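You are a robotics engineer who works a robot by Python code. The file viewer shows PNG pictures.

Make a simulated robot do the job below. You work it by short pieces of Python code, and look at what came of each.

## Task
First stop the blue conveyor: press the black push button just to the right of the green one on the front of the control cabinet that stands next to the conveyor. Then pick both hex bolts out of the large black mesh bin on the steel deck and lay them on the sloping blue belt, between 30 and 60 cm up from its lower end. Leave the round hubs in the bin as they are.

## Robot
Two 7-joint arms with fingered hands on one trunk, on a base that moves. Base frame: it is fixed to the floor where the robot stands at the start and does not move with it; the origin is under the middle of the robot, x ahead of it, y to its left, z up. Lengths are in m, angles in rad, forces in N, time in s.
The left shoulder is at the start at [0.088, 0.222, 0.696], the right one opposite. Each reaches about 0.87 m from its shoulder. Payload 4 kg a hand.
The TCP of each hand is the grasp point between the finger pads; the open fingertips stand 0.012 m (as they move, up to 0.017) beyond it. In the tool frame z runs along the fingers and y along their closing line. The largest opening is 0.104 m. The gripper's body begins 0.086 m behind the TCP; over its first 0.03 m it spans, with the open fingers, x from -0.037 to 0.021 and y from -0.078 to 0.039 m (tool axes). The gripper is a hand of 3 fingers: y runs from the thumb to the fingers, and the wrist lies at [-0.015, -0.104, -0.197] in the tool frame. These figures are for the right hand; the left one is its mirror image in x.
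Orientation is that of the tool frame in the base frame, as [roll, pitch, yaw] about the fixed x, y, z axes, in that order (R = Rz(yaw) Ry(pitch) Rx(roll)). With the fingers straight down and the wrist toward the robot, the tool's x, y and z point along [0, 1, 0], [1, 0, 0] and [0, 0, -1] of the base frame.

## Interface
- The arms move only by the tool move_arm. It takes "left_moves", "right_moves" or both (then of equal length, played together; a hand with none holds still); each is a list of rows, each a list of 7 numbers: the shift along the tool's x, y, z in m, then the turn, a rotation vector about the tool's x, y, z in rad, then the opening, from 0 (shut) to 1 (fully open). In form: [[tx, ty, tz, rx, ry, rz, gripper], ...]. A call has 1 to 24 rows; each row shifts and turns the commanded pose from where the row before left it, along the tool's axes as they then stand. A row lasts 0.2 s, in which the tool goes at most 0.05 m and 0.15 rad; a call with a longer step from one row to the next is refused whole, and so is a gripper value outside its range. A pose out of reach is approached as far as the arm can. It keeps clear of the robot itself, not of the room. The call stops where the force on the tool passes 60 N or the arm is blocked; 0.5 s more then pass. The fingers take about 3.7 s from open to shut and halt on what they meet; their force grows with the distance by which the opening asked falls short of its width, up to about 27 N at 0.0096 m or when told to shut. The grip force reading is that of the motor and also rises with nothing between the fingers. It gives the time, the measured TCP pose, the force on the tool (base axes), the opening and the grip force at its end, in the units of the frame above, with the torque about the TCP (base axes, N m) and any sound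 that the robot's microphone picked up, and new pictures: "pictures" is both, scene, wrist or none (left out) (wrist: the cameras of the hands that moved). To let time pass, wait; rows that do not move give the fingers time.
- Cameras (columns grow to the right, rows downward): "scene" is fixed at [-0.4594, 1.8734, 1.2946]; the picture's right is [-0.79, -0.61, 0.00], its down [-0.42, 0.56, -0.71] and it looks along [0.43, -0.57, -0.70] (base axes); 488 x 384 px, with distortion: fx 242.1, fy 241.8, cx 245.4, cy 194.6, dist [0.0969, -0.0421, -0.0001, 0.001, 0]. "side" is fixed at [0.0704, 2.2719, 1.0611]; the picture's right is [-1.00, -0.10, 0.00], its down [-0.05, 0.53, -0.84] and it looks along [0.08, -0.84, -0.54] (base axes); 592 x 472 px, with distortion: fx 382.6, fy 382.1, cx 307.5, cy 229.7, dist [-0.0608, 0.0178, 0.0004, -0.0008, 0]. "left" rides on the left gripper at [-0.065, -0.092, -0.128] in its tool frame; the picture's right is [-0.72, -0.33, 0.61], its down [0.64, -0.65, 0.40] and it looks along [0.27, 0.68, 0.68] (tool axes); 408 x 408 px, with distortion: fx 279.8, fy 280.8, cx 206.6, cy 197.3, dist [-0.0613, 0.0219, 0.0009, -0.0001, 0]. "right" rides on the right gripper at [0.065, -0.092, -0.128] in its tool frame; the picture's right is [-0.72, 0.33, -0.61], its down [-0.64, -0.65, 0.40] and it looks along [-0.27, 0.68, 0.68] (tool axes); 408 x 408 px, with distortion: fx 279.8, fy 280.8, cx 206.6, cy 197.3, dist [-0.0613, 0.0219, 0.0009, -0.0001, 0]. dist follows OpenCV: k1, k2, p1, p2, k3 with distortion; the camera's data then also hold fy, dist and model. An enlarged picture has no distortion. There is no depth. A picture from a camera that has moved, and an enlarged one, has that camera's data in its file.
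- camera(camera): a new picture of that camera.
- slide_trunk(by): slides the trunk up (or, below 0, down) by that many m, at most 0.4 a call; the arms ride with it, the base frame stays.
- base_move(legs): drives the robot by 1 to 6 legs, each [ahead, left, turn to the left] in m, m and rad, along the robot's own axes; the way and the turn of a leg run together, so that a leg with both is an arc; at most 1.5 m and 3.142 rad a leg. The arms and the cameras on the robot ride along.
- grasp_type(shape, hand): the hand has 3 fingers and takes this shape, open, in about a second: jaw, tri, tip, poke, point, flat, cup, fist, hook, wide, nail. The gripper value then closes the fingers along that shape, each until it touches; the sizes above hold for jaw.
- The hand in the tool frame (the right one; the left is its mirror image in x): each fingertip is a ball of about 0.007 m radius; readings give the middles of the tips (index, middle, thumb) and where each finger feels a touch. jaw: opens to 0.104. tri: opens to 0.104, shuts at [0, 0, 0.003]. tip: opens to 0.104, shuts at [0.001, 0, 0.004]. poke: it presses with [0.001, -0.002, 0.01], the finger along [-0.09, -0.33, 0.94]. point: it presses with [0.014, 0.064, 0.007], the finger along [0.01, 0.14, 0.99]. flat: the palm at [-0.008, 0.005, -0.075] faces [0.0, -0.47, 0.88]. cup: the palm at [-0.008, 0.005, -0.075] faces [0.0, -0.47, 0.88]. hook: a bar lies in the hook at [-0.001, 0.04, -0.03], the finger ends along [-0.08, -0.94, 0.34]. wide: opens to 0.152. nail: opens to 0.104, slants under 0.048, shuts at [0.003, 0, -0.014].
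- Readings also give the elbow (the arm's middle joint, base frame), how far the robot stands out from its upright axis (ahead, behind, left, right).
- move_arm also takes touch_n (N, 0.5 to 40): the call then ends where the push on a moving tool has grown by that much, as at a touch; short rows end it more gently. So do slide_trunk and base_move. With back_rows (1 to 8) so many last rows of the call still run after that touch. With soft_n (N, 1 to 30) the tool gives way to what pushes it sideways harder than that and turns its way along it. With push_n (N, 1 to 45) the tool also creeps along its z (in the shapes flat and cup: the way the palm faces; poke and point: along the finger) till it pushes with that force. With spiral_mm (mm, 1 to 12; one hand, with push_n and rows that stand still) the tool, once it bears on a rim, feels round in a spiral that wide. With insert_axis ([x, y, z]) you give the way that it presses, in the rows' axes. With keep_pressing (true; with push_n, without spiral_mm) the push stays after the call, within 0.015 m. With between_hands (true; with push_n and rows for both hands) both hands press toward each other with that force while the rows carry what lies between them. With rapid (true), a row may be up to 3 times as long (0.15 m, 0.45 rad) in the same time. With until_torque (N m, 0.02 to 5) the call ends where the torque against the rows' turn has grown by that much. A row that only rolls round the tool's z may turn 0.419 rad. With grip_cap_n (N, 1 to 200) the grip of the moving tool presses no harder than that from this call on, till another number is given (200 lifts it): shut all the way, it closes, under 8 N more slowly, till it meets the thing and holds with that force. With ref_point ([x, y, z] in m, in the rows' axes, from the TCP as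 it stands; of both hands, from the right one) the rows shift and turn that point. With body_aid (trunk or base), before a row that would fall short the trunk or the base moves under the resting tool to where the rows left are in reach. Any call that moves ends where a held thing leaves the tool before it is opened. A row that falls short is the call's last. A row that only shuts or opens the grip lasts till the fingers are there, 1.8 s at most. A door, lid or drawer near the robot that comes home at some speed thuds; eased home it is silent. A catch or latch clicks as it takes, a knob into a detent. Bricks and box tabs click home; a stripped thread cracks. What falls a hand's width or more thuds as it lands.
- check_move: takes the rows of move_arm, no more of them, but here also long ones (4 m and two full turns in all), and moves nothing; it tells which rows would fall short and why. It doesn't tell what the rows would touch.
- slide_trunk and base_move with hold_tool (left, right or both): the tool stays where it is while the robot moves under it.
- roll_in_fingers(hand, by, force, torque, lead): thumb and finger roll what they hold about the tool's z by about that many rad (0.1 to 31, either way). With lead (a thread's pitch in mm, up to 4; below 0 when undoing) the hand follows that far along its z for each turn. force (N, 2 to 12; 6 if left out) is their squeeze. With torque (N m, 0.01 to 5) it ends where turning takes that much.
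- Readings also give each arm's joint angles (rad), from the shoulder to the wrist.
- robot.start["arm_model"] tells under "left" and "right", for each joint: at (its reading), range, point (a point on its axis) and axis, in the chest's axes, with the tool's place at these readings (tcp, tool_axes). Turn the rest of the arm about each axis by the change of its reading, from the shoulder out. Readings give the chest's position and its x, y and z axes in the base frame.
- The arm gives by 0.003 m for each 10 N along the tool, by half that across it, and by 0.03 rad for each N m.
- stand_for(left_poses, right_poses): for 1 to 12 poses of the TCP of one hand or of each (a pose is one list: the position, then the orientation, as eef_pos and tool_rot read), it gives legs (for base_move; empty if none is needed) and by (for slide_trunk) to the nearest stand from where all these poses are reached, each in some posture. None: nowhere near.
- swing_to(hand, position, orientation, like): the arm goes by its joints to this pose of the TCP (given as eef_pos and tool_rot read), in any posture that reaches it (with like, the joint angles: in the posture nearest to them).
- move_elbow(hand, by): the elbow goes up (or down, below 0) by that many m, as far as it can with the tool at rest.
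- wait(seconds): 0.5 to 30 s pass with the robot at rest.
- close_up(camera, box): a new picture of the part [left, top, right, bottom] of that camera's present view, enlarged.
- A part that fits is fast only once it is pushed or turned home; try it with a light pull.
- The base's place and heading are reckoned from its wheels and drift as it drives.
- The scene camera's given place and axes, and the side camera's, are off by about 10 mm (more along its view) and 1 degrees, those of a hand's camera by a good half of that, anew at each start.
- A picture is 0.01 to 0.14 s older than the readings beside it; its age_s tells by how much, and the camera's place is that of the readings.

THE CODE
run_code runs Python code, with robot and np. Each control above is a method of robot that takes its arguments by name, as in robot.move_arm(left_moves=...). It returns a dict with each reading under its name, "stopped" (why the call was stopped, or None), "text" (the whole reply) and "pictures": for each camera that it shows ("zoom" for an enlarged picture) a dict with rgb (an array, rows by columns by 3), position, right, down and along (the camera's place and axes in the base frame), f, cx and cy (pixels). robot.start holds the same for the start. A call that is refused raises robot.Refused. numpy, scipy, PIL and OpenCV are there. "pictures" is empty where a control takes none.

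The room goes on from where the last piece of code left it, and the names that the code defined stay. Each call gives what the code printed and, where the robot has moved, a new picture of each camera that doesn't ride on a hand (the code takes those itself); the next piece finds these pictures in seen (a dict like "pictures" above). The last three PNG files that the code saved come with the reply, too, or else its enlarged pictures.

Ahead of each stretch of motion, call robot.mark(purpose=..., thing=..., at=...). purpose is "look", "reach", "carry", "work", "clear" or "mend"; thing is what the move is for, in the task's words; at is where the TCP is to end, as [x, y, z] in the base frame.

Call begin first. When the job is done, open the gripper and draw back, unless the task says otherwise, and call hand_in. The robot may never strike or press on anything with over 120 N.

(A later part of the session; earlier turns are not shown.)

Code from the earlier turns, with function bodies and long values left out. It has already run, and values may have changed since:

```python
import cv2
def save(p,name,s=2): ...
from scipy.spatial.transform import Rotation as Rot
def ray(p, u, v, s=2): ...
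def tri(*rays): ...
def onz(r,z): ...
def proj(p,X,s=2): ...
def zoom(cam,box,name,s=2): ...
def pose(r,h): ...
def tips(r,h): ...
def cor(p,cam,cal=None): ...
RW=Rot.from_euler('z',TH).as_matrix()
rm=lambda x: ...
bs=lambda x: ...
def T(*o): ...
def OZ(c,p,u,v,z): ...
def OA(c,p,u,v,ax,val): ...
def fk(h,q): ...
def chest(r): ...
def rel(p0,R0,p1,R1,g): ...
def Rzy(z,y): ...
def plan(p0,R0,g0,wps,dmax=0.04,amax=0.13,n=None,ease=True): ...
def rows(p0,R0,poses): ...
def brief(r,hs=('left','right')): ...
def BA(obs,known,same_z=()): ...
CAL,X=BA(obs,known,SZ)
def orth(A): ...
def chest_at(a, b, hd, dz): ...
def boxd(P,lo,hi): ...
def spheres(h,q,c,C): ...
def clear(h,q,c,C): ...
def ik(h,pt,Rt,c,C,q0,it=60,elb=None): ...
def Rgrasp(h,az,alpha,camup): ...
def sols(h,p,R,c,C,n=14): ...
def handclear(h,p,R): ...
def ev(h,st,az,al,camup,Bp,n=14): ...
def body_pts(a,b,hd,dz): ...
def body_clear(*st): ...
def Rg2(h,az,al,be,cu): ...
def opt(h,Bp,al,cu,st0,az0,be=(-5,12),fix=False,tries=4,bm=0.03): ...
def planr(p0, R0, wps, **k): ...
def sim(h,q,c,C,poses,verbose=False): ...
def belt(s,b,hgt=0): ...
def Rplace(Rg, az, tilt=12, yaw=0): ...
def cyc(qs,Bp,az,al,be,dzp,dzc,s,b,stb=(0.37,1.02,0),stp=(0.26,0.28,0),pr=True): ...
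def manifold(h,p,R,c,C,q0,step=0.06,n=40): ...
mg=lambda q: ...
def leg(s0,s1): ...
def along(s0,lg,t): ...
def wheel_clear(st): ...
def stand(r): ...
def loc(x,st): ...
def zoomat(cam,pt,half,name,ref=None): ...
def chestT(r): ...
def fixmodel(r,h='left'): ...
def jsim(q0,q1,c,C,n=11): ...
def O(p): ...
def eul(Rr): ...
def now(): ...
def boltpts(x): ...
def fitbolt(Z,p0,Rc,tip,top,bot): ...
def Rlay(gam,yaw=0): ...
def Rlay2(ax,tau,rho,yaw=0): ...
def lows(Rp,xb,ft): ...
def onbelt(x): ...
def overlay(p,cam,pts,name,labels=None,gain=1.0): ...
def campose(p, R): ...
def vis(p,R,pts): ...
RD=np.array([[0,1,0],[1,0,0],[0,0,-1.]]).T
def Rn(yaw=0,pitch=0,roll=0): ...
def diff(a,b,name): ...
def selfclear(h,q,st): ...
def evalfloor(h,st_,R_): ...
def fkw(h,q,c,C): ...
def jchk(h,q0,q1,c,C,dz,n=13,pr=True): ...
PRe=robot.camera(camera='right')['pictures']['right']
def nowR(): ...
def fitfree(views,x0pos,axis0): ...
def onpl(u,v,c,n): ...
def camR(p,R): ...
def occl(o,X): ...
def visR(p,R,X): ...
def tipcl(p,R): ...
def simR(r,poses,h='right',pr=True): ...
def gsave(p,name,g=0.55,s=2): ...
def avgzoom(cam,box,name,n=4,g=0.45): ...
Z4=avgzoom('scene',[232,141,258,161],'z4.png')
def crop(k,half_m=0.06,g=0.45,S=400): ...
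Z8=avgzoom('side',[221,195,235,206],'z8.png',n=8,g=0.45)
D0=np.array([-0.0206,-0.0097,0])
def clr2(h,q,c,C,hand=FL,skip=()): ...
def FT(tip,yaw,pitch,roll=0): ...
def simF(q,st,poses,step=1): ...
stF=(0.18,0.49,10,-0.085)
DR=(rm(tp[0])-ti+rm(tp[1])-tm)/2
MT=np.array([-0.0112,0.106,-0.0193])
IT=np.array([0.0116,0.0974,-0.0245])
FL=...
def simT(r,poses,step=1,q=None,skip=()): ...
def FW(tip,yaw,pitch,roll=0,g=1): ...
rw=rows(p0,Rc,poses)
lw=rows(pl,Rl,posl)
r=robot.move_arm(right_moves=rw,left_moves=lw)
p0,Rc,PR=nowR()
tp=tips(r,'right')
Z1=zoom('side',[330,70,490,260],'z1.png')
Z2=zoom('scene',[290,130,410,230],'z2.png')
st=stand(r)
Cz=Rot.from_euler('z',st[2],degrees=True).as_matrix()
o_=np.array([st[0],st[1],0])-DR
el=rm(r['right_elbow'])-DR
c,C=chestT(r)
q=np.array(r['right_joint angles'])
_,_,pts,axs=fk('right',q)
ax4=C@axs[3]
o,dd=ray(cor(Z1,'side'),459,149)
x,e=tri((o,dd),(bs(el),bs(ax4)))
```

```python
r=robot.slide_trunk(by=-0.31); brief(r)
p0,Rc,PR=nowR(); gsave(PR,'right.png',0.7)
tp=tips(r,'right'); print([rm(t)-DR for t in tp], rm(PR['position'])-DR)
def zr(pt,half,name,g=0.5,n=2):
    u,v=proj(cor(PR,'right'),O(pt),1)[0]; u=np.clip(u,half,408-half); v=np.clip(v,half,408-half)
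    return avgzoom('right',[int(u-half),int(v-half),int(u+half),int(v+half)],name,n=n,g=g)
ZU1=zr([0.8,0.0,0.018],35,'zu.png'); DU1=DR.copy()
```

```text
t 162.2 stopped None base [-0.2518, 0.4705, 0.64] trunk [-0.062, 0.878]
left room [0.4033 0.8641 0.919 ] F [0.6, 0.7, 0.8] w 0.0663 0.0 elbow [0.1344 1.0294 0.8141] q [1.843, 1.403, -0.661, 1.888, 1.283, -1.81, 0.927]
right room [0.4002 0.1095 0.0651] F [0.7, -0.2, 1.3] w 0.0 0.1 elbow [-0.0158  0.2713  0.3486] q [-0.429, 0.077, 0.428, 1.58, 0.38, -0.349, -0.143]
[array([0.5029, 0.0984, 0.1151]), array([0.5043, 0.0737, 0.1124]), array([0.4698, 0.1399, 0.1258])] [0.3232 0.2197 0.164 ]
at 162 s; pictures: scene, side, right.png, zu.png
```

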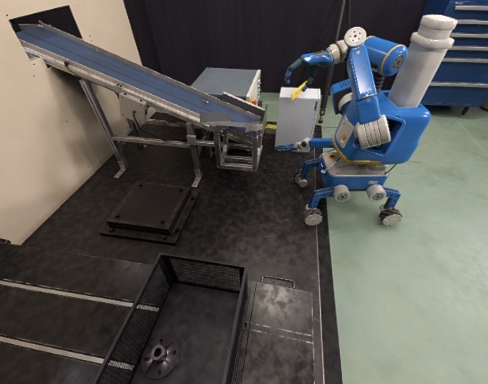

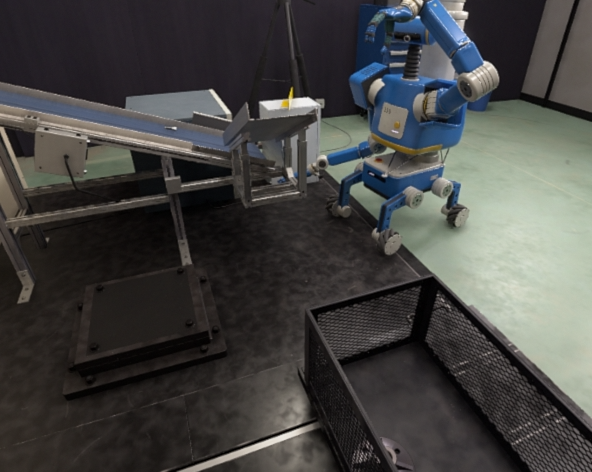

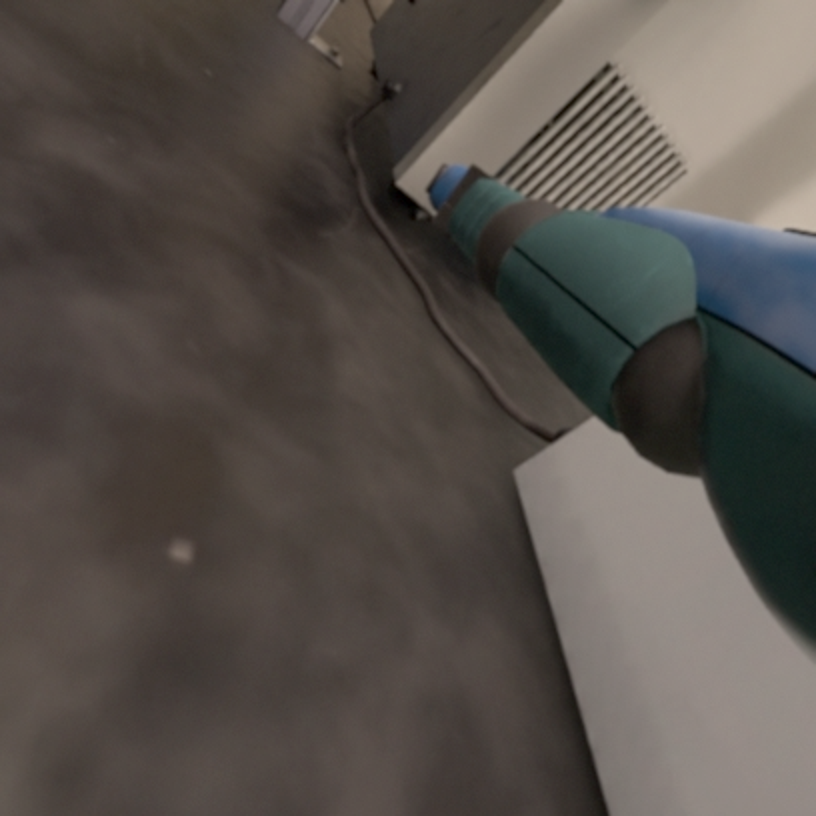

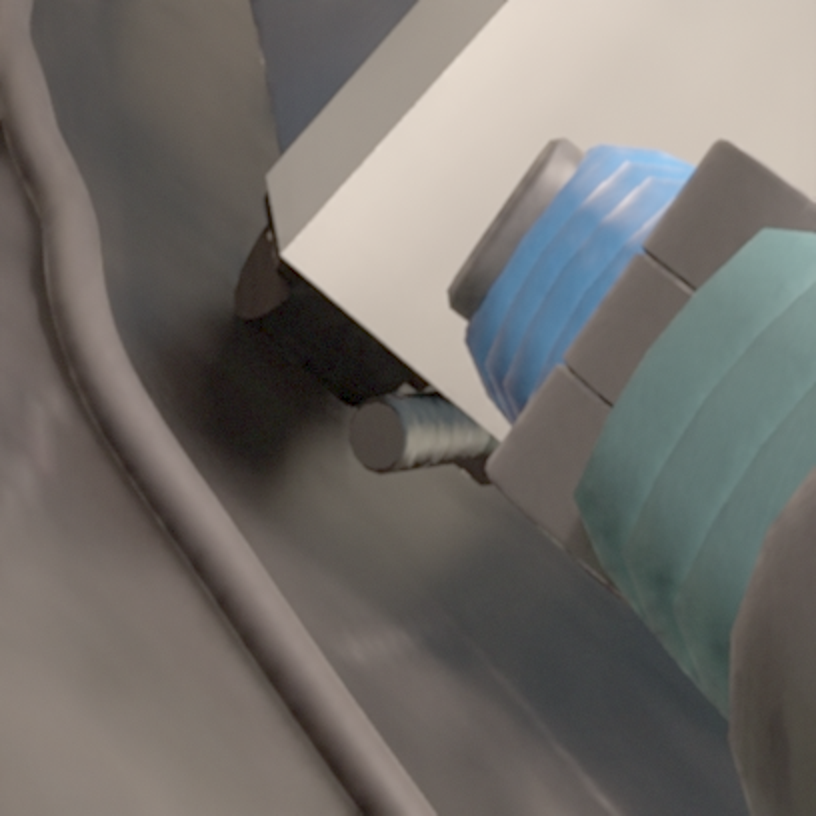

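```python
print(r['text'].split('\n')[-3:])
print('tip',OZ('right',ZU1,378,437,0.0155)-DR,'corner',OZ('right',ZU1,281,256,0.044)-DR, OZ('right',ZU1,266,178,0.044)-DR)
c,C=chestT(r); q=np.array(r['right_joint angles']); p,R=fkw('right',q,c,C)
for qq in manifold('right',p,R,c,C,q,step=0.08,n=14):
    cl,pts=clr2('right',qq,c,C,FL); print(qq.round(2),pts[3].round(3),selfclear('right',qq,(0,0,0,-0.09)),clr2('right',qq,*chest_at(*stF),FL)[0])
```

```text
['stands out: [0.524, 0.347, 0.539, 0.559]', 'chest position: [-0.2606, 0.4624, 0.6507]', 'chest axes: [[0.8002, 0.5994, 0.0173], [-0.5995, 0.8004, -0.0002], [-0.014, -0.0102, 0.9999]]']
tip [0.7885 0.0067 0.0155] corner [0.7297 0.0606 0.044 ] [0.7541 0.0603 0.044 ]
[ 0.34 -0.36  1.69  1.6   0.68 -0.88 -1.48] [0.184 0.438 0.354] (-0.075, 'torso', 'upper') (0.056, 'cab', 'fing')
[ 0.26 -0.37  1.58  1.6   0.7  -0.84 -1.41] [0.165 0.434 0.349] (-0.075, 'torso', 'upper') (0.056, 'cab', 'fing')
[ 0.18 -0.36  1.46  1.6   0.71 -0.8  -1.34] [0.147 0.428 0.345] (-0.073, 'torso', 'upper') (0.056, 'cab', 'fing')
[ 0.1  -0.35  1.35  1.6   0.72 -0.75 -1.27] [0.13  0.421 0.341] (-0.071, 'torso', 'upper') (0.056, 'cab', 'fing')
[ 0.03 -0.34  1.24  1.6   0.72 -0.71 -1.19] [0.112 0.413 0.338] (-0.067, 'torso', 'upper') (0.056, 'cab', 'fing')
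[-0.04 -0.31  1.14  1.6   0.72 -0.66 -1.11] [0.096 0.403 0.336] (-0.065, 'legR', 'elbow') (0.056, 'cab', 'fing')
[-0.11 -0.28  1.03  1.6   0.72 -0.62 -1.03] [0.08  0.391 0.334] (-0.068, 'legR', 'elbow') (0.056, 'cab', 'fing')
[-0.17 -0.24  0.93  1.59  0.7  -0.58 -0.94] [0.065 0.378 0.334] (-0.056, 'legR', 'elbow') (0.056, 'cab', 'fing')
[-0.23 -0.2   0.84  1.59  0.68 -0.53 -0.84] [0.051 0.364 0.334] (-0.041, 'torso', 'upper') (0.056, 'cab', 'fing')
[-0.28 -0.15  0.75  1.59  0.66 -0.49 -0.74] [0.039 0.35  0.335] (-0.033, 'torso', 'upper') (0.056, 'cab', 'fing')
[-0.32 -0.11  0.67  1.59  0.62 -0.45 -0.62] [0.028 0.335 0.337] (-0.024, 'torso', 'upper') (0.056, 'cab', 'fing')
[-0.35 -0.06  0.6   1.58  0.57 -0.42 -0.51] [0.019 0.321 0.34 ] (-0.015, 'torso', 'upper') (0.056, 'cab', 'fing')
[-0.38 -0.01  0.54  1.58  0.51 -0.39 -0.39] [0.012 0.307 0.343] (-0.007, 'torso', 'elbow') (0.056, 'cab', 'fing')
[-0.41  0.03  0.48  1.58  0.45 -0.37 -0.27] [0.006 0.293 0.346] (-0.002, 'torso', 'elbow') (0.056, 'cab', 'fing')
[-0.43  0.08  0.43  1.58  0.38 -0.35 -0.14] [0.001 0.281 0.349] (0.004, 'torso', 'elbow') (0.056, 'cab', 'fing')
[-0.45  0.12  0.38  1.58  0.31 -0.33 -0.02] [-0.002  0.269  0.352] (0.011, 'torso', 'elbow') (0.056, 'cab', 'fing')
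[-0.46  0.16  0.34  1.58  0.23 -0.32  0.11] [-0.005  0.257  0.356] (0.018, 'torso', 'elbow') (0.056, 'cab', 'fing')
[-0.47  0.2   0.3   1.58  0.15 -0.32  0.23] [-0.007  0.246  0.36 ] (0.026, 'torso', 'elbow') (0.056, 'cab', 'fing')
[-0.48  0.23  0.26  1.58  0.07 -0.31  0.36] [-0.008  0.236  0.364] (0.034, 'torso', 'elbow') (0.056, 'cab', 'fing')
[-0.49  0.27  0.22  1.58 -0.01 -0.31  0.49] [-0.009  0.225  0.368] (0.043, 'torso', 'elbow') (0.056, 'cab', 'fing')
[-0.5   0.31  0.18  1.58 -0.1  -0.31  0.61] [-0.009  0.215  0.372] (0.052, 'torso', 'elbow') (0.056, 'cab', 'fing')
[-0.5   0.35  0.14  1.58 -0.18 -0.32  0.74] [-0.008  0.204  0.376] (0.061, 'torso', 'upper') (0.056, 'cab', 'fing')
[-0.51  0.39  0.1   1.57 -0.26 -0.33  0.86] [-0.007  0.194  0.381] (0.069, 'torso', 'upper') (0.056, 'cab', 'fing')
[-0.51  0.43  0.06  1.57 -0.33 -0.34  0.99] [-0.006  0.183  0.386] (0.077, 'torso', 'upper') (0.056, 'cab', 'fing')
[-0.51  0.48  0.01  1.57 -0.41 -0.36  1.12] [-0.003  0.171  0.392] (0.085, 'torso', 'upper') (0.056, 'cab', 'fing')
[-0.51  0.53 -0.04  1.57 -0.47 -0.38  1.24] [0.001 0.159 0.399] (0.094, 'torso', 'upper') (0.056, 'cab', 'fing')
[-0.51  0.58 -0.09  1.57 -0.53 -0.4   1.37] [0.006 0.146 0.406] (0.102, 'whR', 'cam') (0.046, 'box', 'elbow')
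[-0.5   0.64 -0.15  1.58 -0.59 -0.43  1.49] [0.013 0.133 0.414] (0.102, 'whR', 'cam') (0.033, 'box', 'elbow')
[-0.49  0.7  -0.22  1.58 -0.63 -0.47  1.6 ] [0.021 0.119 0.423] (0.102, 'whR', 'cam') (0.021, 'box', 'elbow')
at 162 s; pictures: none, as the robot has not moved
```

```python
r=robot.move_elbow(hand='right',by=0.02); brief(r,('right',))
r=robot.grasp_type(shape='cup',hand='right'); print(r['right_fingertips'])
L=leg(stand(r),(0.175+DR[0],0.495+DR[1],10)); print(L)
r=robot.base_move(legs=[L]); brief(r); print(stand(r), r['right_fingertips'])
if r['stopped'] is None:
    r=robot.slide_trunk(by=-0.05); brief(r,('right',))
p0,Rc,PR=nowR(); gsave(PR,'right.png',0.7)
tp=tips(r,'right'); print([rm(t)-DR for t in tp], rm(PR['position'])-DR)
Z1=zoomat('side',bs(rm(tp[1])-DR),35,'z1.png'); Z2=zoomat('scene',bs(rm(tp[1])-DR+[-0.05,0,0]),28,'z2.png'); gsave(Z1,'z1.png',0.6); gsave(Z2,'z2.png',0.6)
```

```text
t 163.3 stopped None base [-0.2518, 0.4705, 0.64] trunk [-0.062, 0.878]
right room [0.4008 0.1102 0.0647] F [0.9, 0.3, 0.0] w 0.0 0.0 elbow [-0.0236  0.2247  0.3645] q [-0.482, 0.239, 0.246, 1.574, 0.044, -0.309, 0.389]
[[0.0187, 0.0989, -0.0279], [-0.0105, 0.1089, -0.0229], [0.052, 0.0428, -0.0363]]
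[0.16282269905764588, -0.075696819438761, -0.0029548230220697623]
t 166.0 stopped None base [-0.0798, 0.5066, 0.647] trunk [-0.063, 0.877]
left room [0.5754 0.8157 0.919 ] F [0.3, -0.5, -0.2] w 0.0663 0.0 elbow [0.3072 0.9809 0.8135] q [1.84, 1.407, -0.661, 1.894, 1.285, -1.81, 0.93]
right room [0.5716 0.0625 0.0639] F [0.2, -0.5, 0.8] w 0.0603 0.0 elbow [0.1505 0.1794 0.3625] q [-0.482, 0.236, 0.248, 1.571, 0.042, -0.302, 0.384]
(np.float64(0.15462805006558755), np.float64(0.4889803330737487), np.float64(10.570369344964265)) [[0.0187, 0.0989, -0.0279], [-0.0095, 0.1107, -0.024], [0.0537, 0.0408, -0.0353]]
t 167.3 stopped None base [-0.08, 0.5065, 0.647] trunk [-0.013, 0.927]
right room [0.5711 0.0628 0.0136] F [0.3, -0.2, 0.8] w 0.0603 0.1 elbow [0.1493 0.1801 0.3139] q [-0.485, 0.234, 0.25, 1.573, 0.044, -0.3, 0.382]
[array([0.6766, 0.0583, 0.0676]), array([0.6786, 0.0276, 0.0671]), array([0.634 , 0.1109, 0.0587])] [0.4924 0.174  0.1127]
at 167 s; pictures: scene, side, right.png, z1.png, z2.png
```

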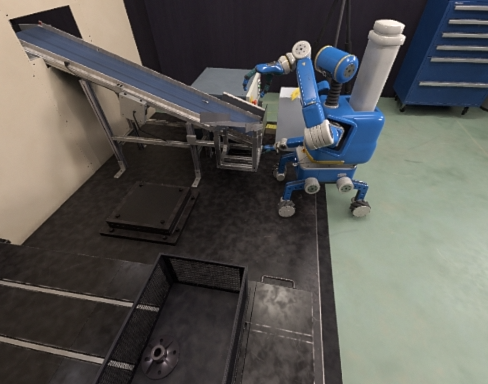

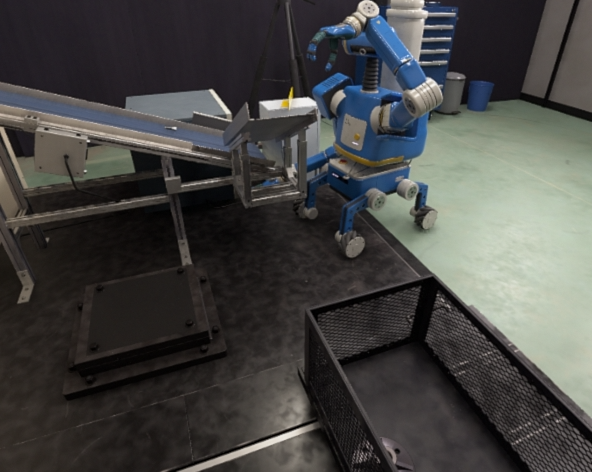

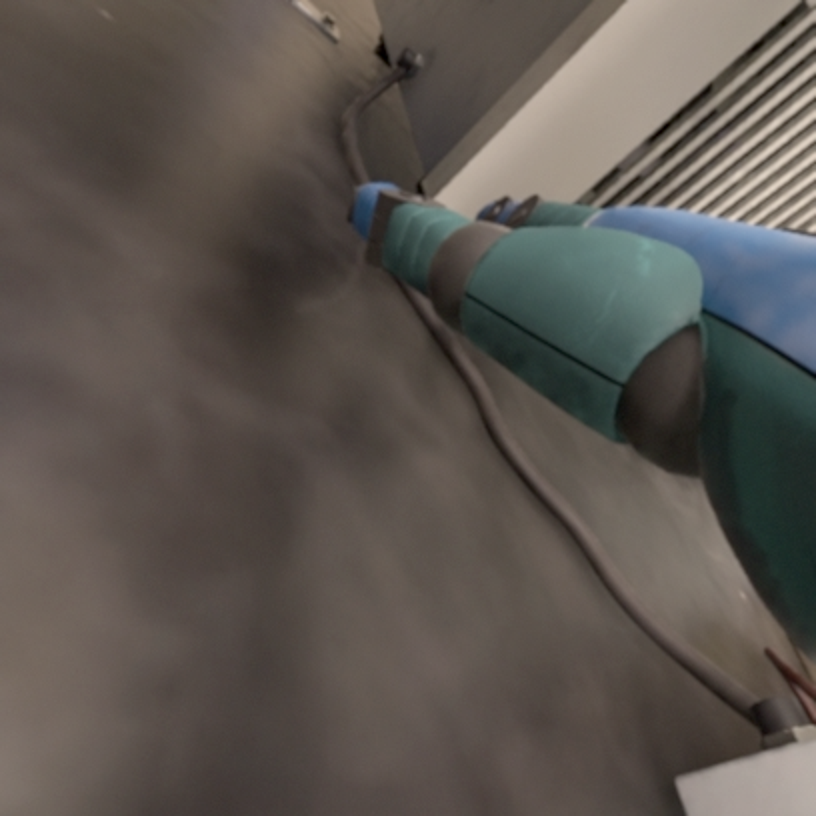

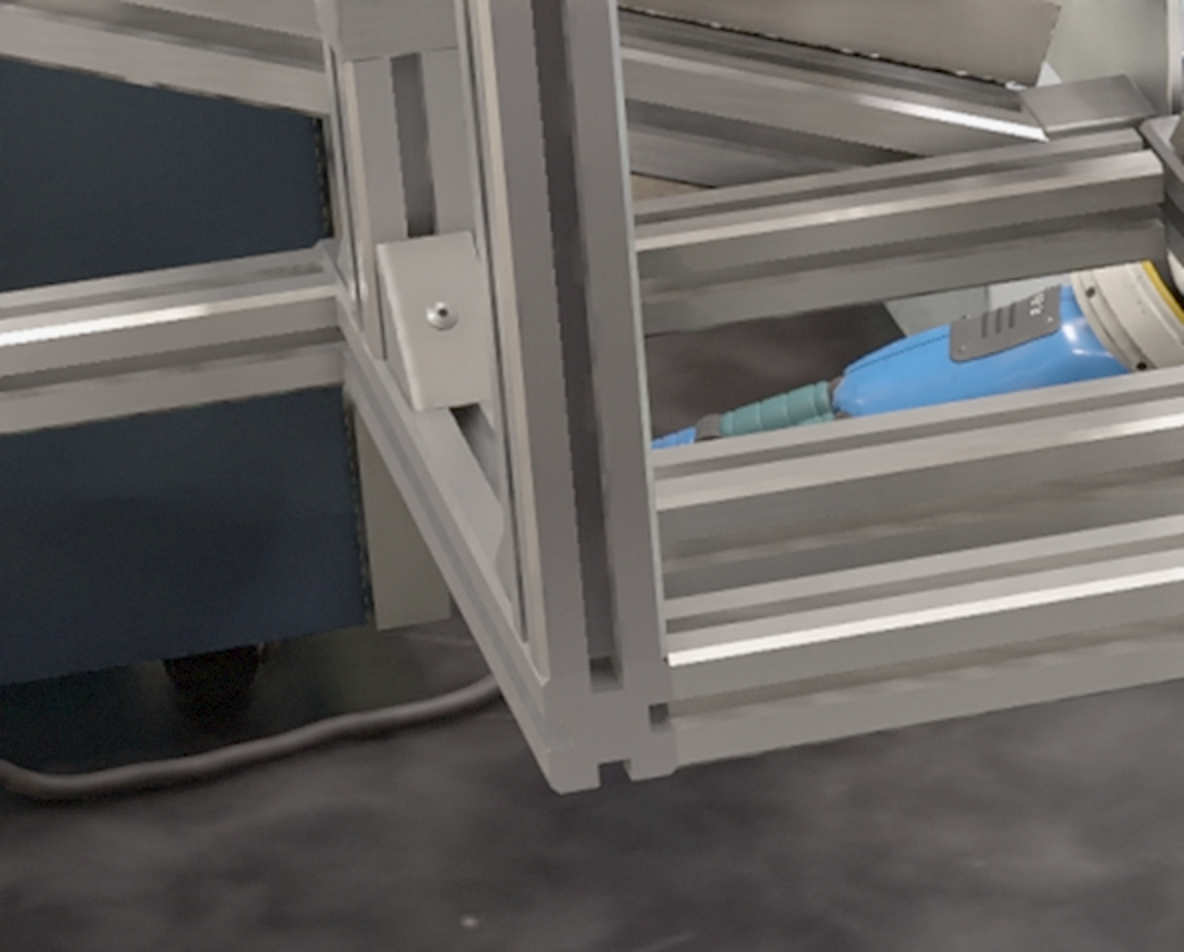

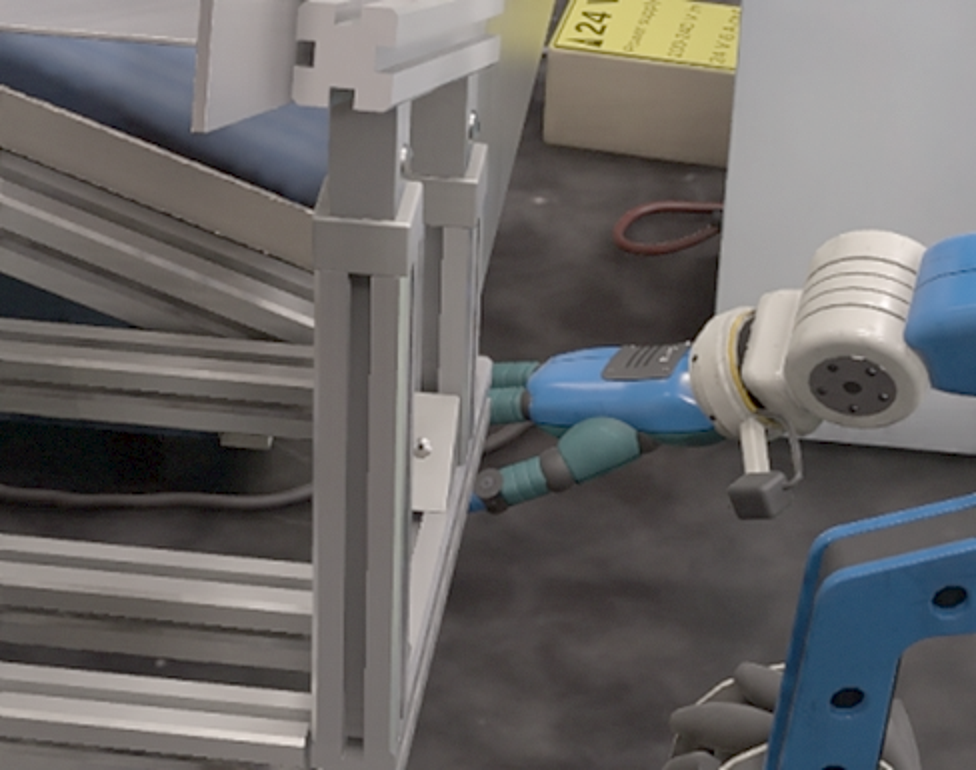

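```python
def hray(pic,u,v,D):
    o,d=ray(cor(pic,'right'),u,v); return o-bs(D),d
rs=ray(cor(Z8,'side'),928,399); rc=ray(cor(Z4,'scene'),630,380); rh=hray(ZU1,281,256,DU1)
for nm,R_ in dict(sh=(rs,rh),ch=(rc,rh),sc=(rs,rc),all=(rs,rc,rh)).items():
    x,e=tri(*R_); print('corner',nm,rm(x),e)
x,e=tri(ray(cor(Z8,'side'),803,417),hray(ZU1,266,178,DU1)); print('corner2',rm(x),e)
x,e=tri(ray(cor(Z8,'side'),620,455),hray(ZU1,378,437,DU1)); print('bolt tip',rm(x),e)
x,e=tri(rs,hray(PRe,408,351,D0)); print('corner PRe',rm(x),e)
# drift from the hand's plate screws
for a,b in [((959,346),(613,371)),((1051,320),(664,373))]:
    print(T(('side',Z1,*a),('scene',Z2,*b)))
ZU2=zr([0.76,0.05,0.04],40,'zu.png'); ZU3=zr([0.53,-0.05,0.02],50,'zu3.png')
```

```text
corner sh [0.7412 0.0559 0.0414] [0.0007, 0.0007]
corner ch [0.7422 0.0556 0.0408] [0.0004, 0.0004]
corner sc [0.7417 0.0584 0.0433] [0.0002, 0.0002]
corner all [0.7416 0.0559 0.0414] [0.0008, 0.0005, 0.0007]
corner2 [0.7657 0.0558 0.0417] [0.0009, 0.0009]
bolt tip [0.7944 0.0041 0.0138] [0.0001, 0.0001]
corner PRe [0.741  0.0597 0.0419] [0.0022, 0.0022]
(array([0.5646, 0.0809, 0.1246]), [0.001, 0.001])
(array([0.538 , 0.1014, 0.139 ]), [0.0008, 0.0008])
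at 167 s; pictures: zu.png, zu3.png
```

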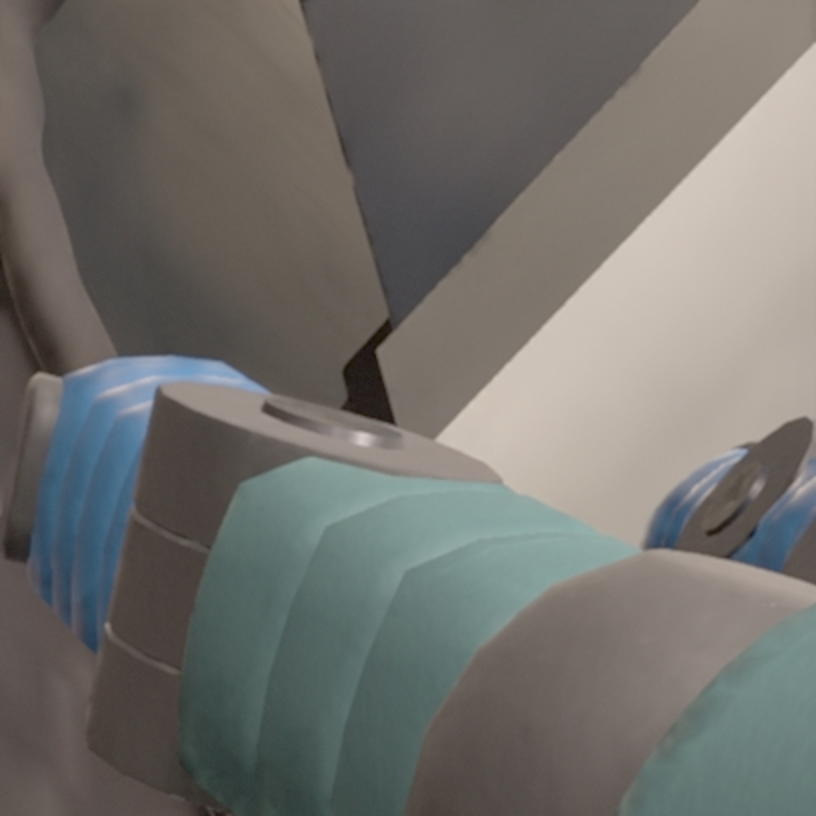

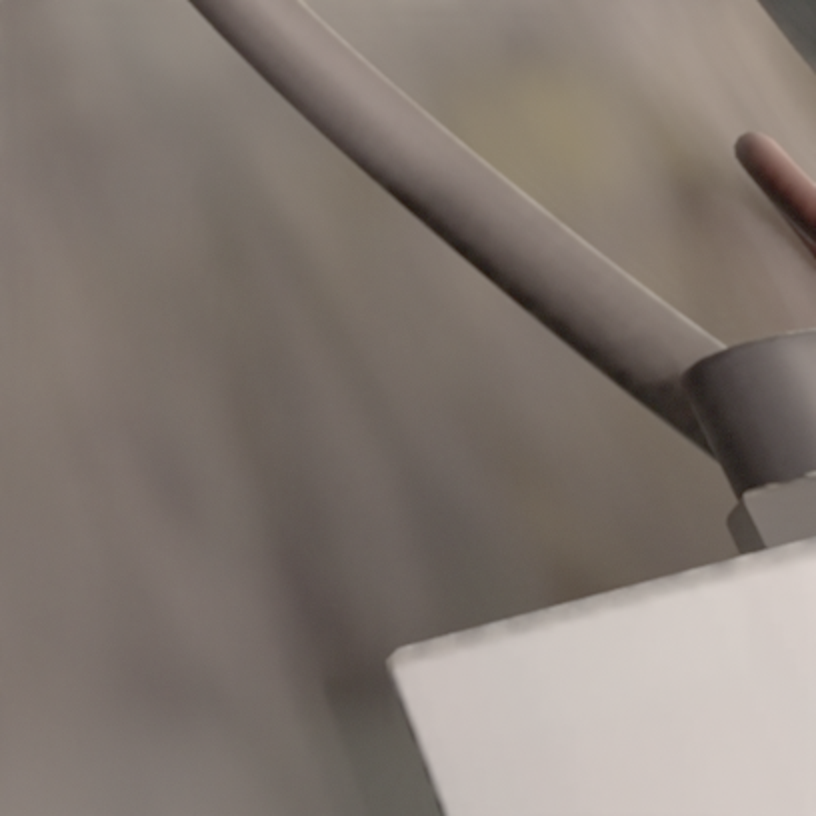

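```python
r=robot.grasp_type(shape='flat',hand='right'); print(r['right_fingertips'])
p0,Rc,PR=nowR(); gsave(PR,'right.png',0.7)
tp=tips(r,'right'); print([rm(t)-DR for t in tp], rm(PR['position'])-DR)
Z2=zoomat('scene',bs(rm(tp[1])-DR+[-0.08,0.05,0]),20,'z2.png'); gsave(Z2,'z2.png',0.6)
ZU2=zr([0.77,0.03,0.03],35,'zu.png')
```

```text
[[0.0123, 0.0963, -0.0235], [-0.0108, 0.1071, -0.0206], [0.0431, 0.0546, -0.046]]
[array([0.6733, 0.0528, 0.0626]), array([0.676 , 0.0273, 0.0628]), array([0.6403, 0.0975, 0.0727])] [0.4926 0.1741 0.1126]
at 168 s; pictures: scene, side, right.png, z2.png, zu.png
```

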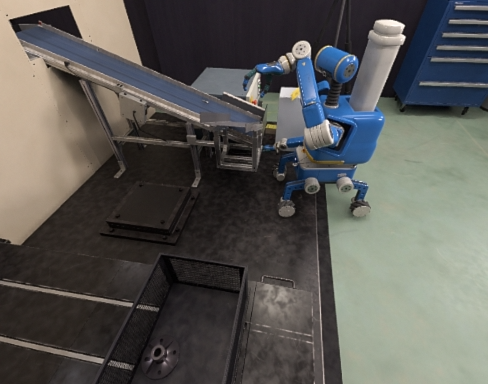

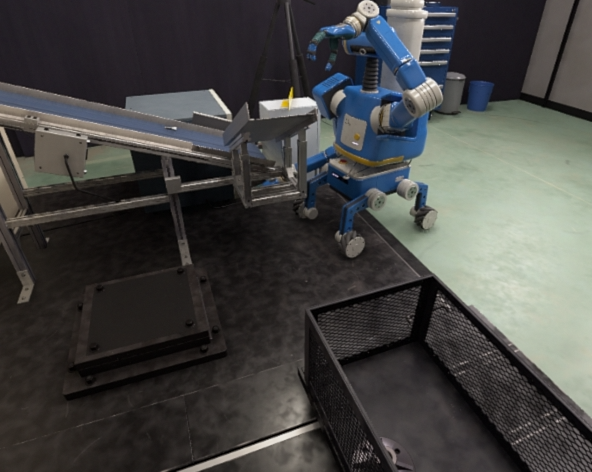

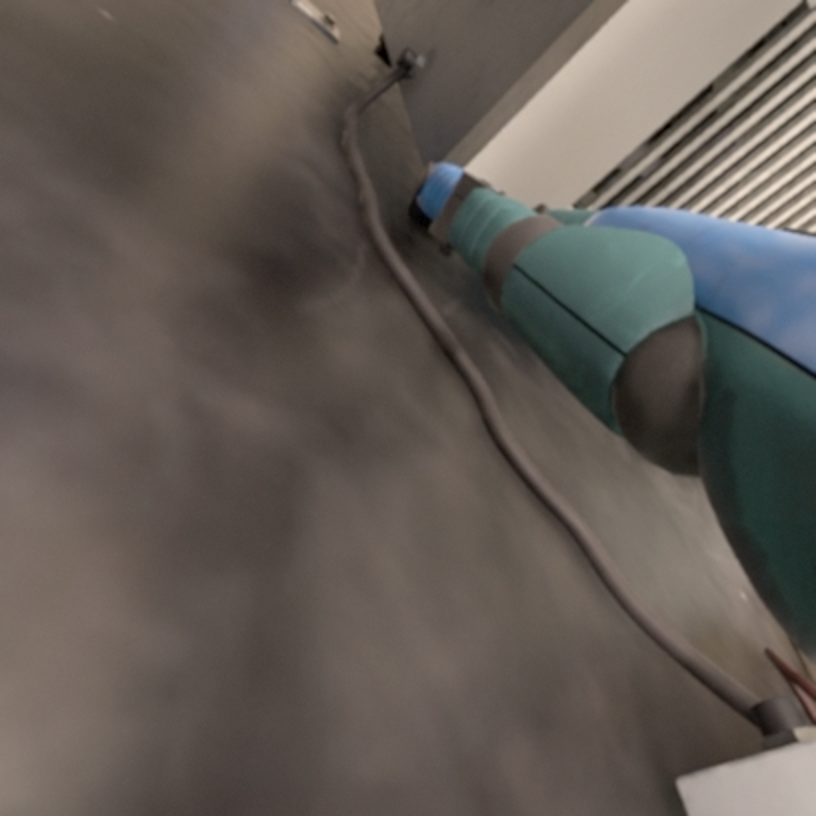

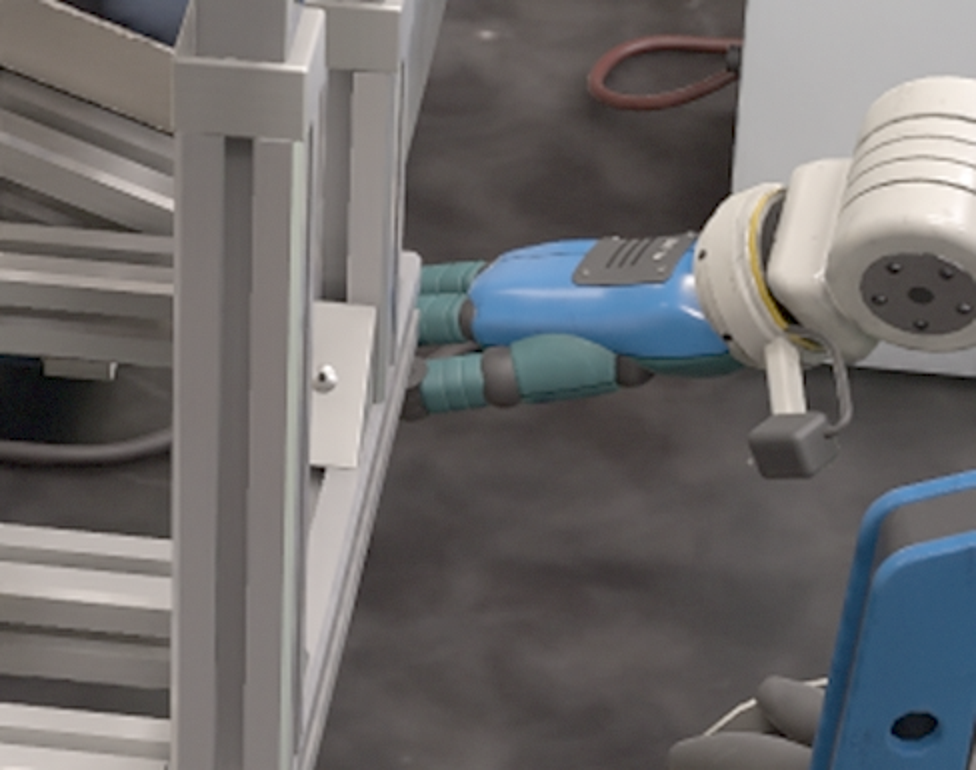

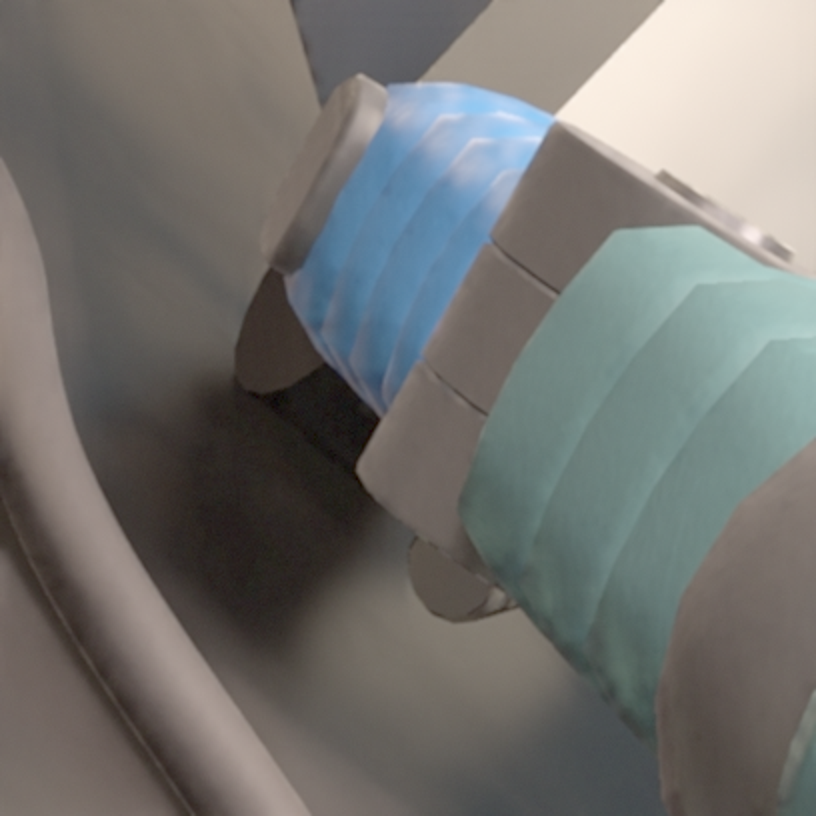

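```python
def onzr(ry,z): o,d=ry; return rm(o+(z-o[2])/d[2]*d)
def onax(ry,i,v): o,d=rm(ry[0]),rm(ry[1]); return o+(v-o[i])/d[i]*d
a0=onzr(hray(ZU1,378,437,DU1),0.0138)
for z in (0.0155,0.016,0.0165):
    a1=onzr(hray(ZU1,440,428,DU1),z); print(a0,a1,np.degrees(np.arctan2(*(a1-a0)[1::-1])))
print('head low corner',onzr(hray(ZU1,484,484,DU1),0.0087))
print('caster contact',onzr(hray(ZU1,243,320,DU1),0.010),onzr(hray(ZU1,350,405,DU1),0.010))
print('caster side',OA('side',Z8,518,480,1,0.038),OA('side',Z8,440,480,1,0.038),OA('side',Z8,596,470,1,0.038),OA('side',Z8,520,553,1,0.038))
# drift now, from the hand camera
print('tip now',onzr(hray(ZU2,452,568,DR),0.0138),'vs',a0)
print('caster now',onzr(hray(ZU2,255,393,DR),0.010))
Zg=zr([0.9,0.06,0.055],35,'zg.png'); Zs=avgzoom('side',[195,192,221,212],'zs.png',n=2)
```

```text
[0.794  0.0043 0.0138] [ 0.8141 -0.0116  0.0155] -38.327166596695065
[0.794  0.0043 0.0138] [ 0.8124 -0.0108  0.016 ] -39.39651773025312
[0.794  0.0043 0.0138] [ 0.8107 -0.01    0.0165] -40.643878566705595
head low corner [ 0.8286 -0.0316  0.0087]
caster contact [0.8086 0.0282 0.01  ] [0.8101 0.0045 0.01  ]
caster side [0.8193 0.038  0.0299] [0.8342 0.038  0.0327] [0.8042 0.038  0.0293] [0.8207 0.038  0.0141]
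tip now [0.7931 0.0031 0.0138] vs [0.794  0.0043 0.0138]
caster now [0.8089 0.0265 0.01  ]
at 168 s; pictures: zg.png, zs.png
```

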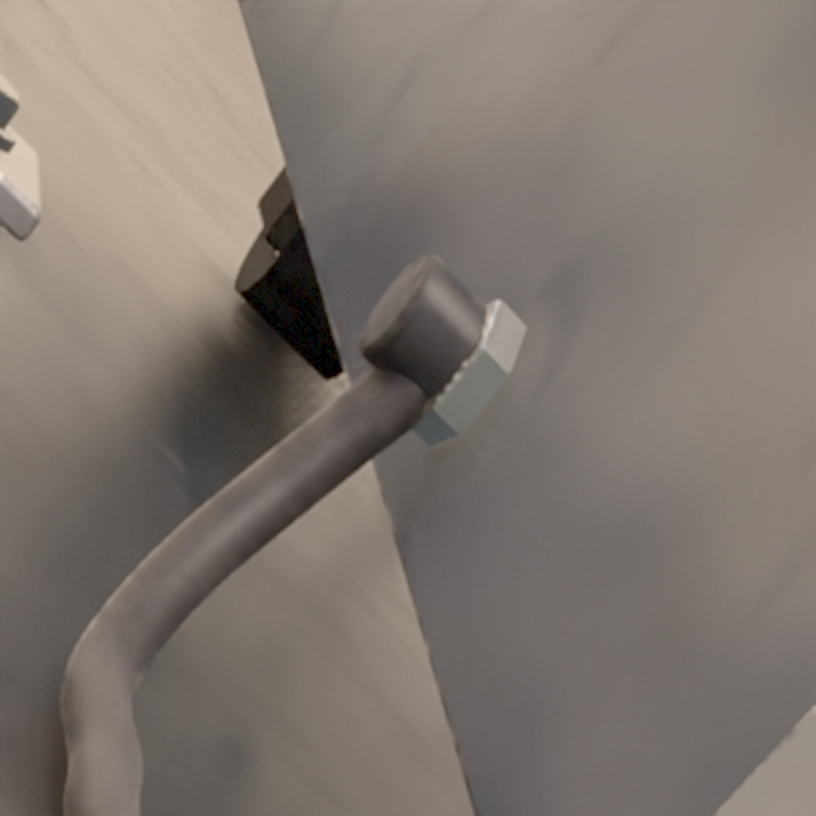

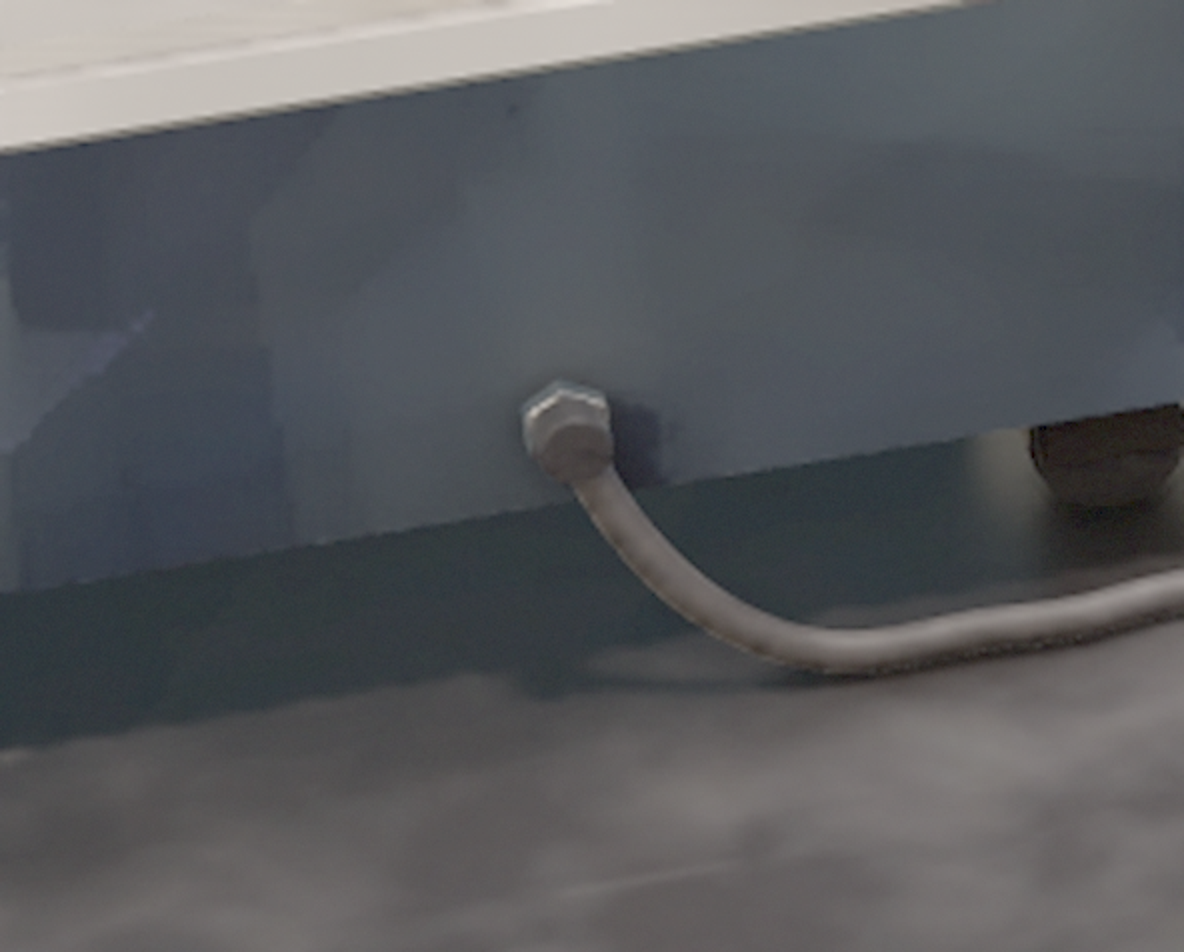

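```python
DR=DR+[-0.001,-0.001,0]
MASKF=np.array([(420,190),(443,158),(480,163),(545,195),(620,200),(830,230),(830,680),(735,575),(695,480),(645,467),(610,430),(495,308),(430,224)],np.float32)
BT=np.array([0.794,0.004,0.0138]); BH=np.array([0.83,-0.026,0.0175]); BH2=np.array([0.822,-0.034,0.0175])
def seeF(p,R,X):
    o,Q=camR(p,R); Q=Q@Rot.from_rotvec(CAL['right'][:3]).as_matrix(); c_=(X-o)@Q; u=(c_[0]/c_[2]*278+206.6)*2; v=(c_[1]/c_[2]*279+197.3)*2
    zd=X[2]+(o[2]-X[2])*(X[0]-0.7414)/(X[0]-o[0])
    return (int(u),int(v),int(-cv2.pointPolygonTest(MASKF,(float(u),float(v)),True)),round(zd,3))
print(seeF(rm(p0)-DR,RW.T@Rc,BT))
for tip,yaw,pit in [([0.72,0.043,0.025],-20,24),([0.72,0.02,0.025],-25,24),([0.72,0.0,0.025],-25,24),([0.72,0.0,0.025],-30,24),([0.71,0.01,0.025],-35,22),([0.70,0.02,0.025],-35,22),([0.70,0.0,0.025],-30,22),([0.70,0.02,0.05],-25,26),([0.72,0.03,0.05],-20,28)]:
    p,R=FT(tip,yaw,pit); print(tip,yaw,pit,camR(p,R)[0].round(3),[seeF(p,R,X) for X in (BT,BH,BH2)])
```

```text
(445, 258, 8, np.float64(0.031))
[0.72, 0.043, 0.025] -20 24 [0.535 0.192 0.044] [(508, 287, -23, np.float64(0.02)), (521, 281, -37, np.float64(0.026)), (533, 294, -36, np.float64(0.025))]
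[0.72, 0.02, 0.025] -25 24 [0.548 0.184 0.044] [(474, 254, -16, np.float64(0.02)), (488, 248, -31, np.float64(0.026)), (500, 262, -32, np.float64(0.025))]
[0.72, 0.0, 0.025] -25 24 [0.548 0.164 0.044] [(451, 233, -11, np.float64(0.02)), (468, 229, -27, np.float64(0.026)), (481, 243, -28, np.float64(0.025))]
[0.72, 0.0, 0.025] -30 24 [0.563 0.178 0.044] [(443, 226, -9, np.float64(0.021)), (457, 218, -25, np.float64(0.026)), (470, 232, -26, np.float64(0.026))]
[0.71, 0.01, 0.025] -35 22 [0.57  0.201 0.052] [(443, 215, -15, np.float64(0.023)), (453, 201, -28, np.float64(0.029)), (466, 215, -33, np.float64(0.029))]
[0.7, 0.02, 0.025] -35 22 [0.56  0.211 0.052] [(446, 214, -18, np.float64(0.022)), (456, 200, -31, np.float64(0.029)), (468, 214, -36, np.float64(0.028))]
[0.7, 0.0, 0.025] -30 22 [0.544 0.178 0.052] [(433, 202, -9, np.float64(0.022)), (449, 195, -26, np.float64(0.028)), (462, 210, -34, np.float64(0.028))]
[0.7, 0.02, 0.05] -25 26 [0.528 0.184 0.061] [(426, 273, 32, np.float64(0.023)), (443, 267, 15, np.float64(0.03)), (455, 279, 14, np.float64(0.03))]
[0.72, 0.03, 0.05] -20 28 [0.534 0.179 0.053] [(454, 313, 35, np.float64(0.022)), (470, 308, 19, np.float64(0.028)), (482, 321, 18, np.float64(0.028))]
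at 168 s; pictures: none, as the robot has not moved
```

```python
def tipnow():
    global p0,Rc,PR
    p0,Rc,PR=nowR(); R=RW.T@Rc; e=Rot.from_matrix(R@RD.T).as_euler('ZYX',degrees=True)
    print('middle',(rm(p0)-DR+R@MT).round(4),'index',(rm(p0)-DR+R@IT).round(4),'ypr',(e*[1,-1,-1]).round(1))
poses=plan(p0,Rc,1,[FW([0.715,0.04,0.058],-20,30)],n=4)
simT(r,poses); rw=rows(p0,Rc,poses); print(robot.check_move(right_moves=rw)['text'])
r=robot.move_arm(right_moves=rw); brief(r,('right',)); print(r['right_fingertips'])
tipnow(); gsave(PR,'right.png',0.7)
ZU4=zr([0.79,0.005,0.022],35,'zu.png',n=3); DU4=DR.copy()
```

```text
[0.682 0.03  0.062] [-0.47  0.21  0.27  1.55  0.02 -0.23  0.38] 0.0 (0.05, 'cab', 'fing') (0.028, 'torso', 'elbow') el [0.17 0.2  0.31] wr [0.44 0.11 0.16]
[0.695 0.034 0.06 ] [-0.41  0.15  0.31  1.45 -0.04 -0.1   0.36] 0.0 (0.037, 'cab', 'fing') (0.019, 'torso', 'elbow') el [0.18 0.21 0.3 ] wr [0.45 0.12 0.14]
[0.709 0.038 0.059] [-0.34  0.1   0.37  1.34 -0.09  0.04  0.33] 0.0 (0.023, 'cab', 'fing') (0.014, 'torso', 'elbow') el [0.2  0.23 0.29] wr [0.45 0.13 0.12]
[0.715 0.04  0.058] [-0.3   0.08  0.4   1.28 -0.1   0.11  0.31] 0.0 (0.017, 'cab', 'fing') (0.004, 'legR', 'elbow') el [0.22 0.24 0.29] wr [0.46 0.13 0.11]
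every row is in reach
right fingertips at the last pose, as now bent (base frame): [[0.598, 0.362, 0.057], [0.612, 0.34, 0.059], [0.548, 0.386, 0.055]]
t 169.5 stopped None base [-0.08, 0.5065, 0.647] trunk [-0.013, 0.927]
right room [ 0.6262  0.0715 -0.0114] F [0.7, 0.5, -0.6] w 0.0001 0.0 elbow [0.2075 0.2282 0.2822] q [-0.281, 0.08, 0.412, 1.248, -0.101, 0.115, 0.291]
[[0.0123, 0.0963, -0.0235], [-0.0113, 0.1029, -0.016], [0.0413, 0.0573, -0.0468]]
middle [0.7154 0.0408 0.0574] index [0.7138 0.0656 0.0576] ypr [-20.1  30.1  -0.1]
at 170 s; pictures: scene, side, right.png, zu.png
```

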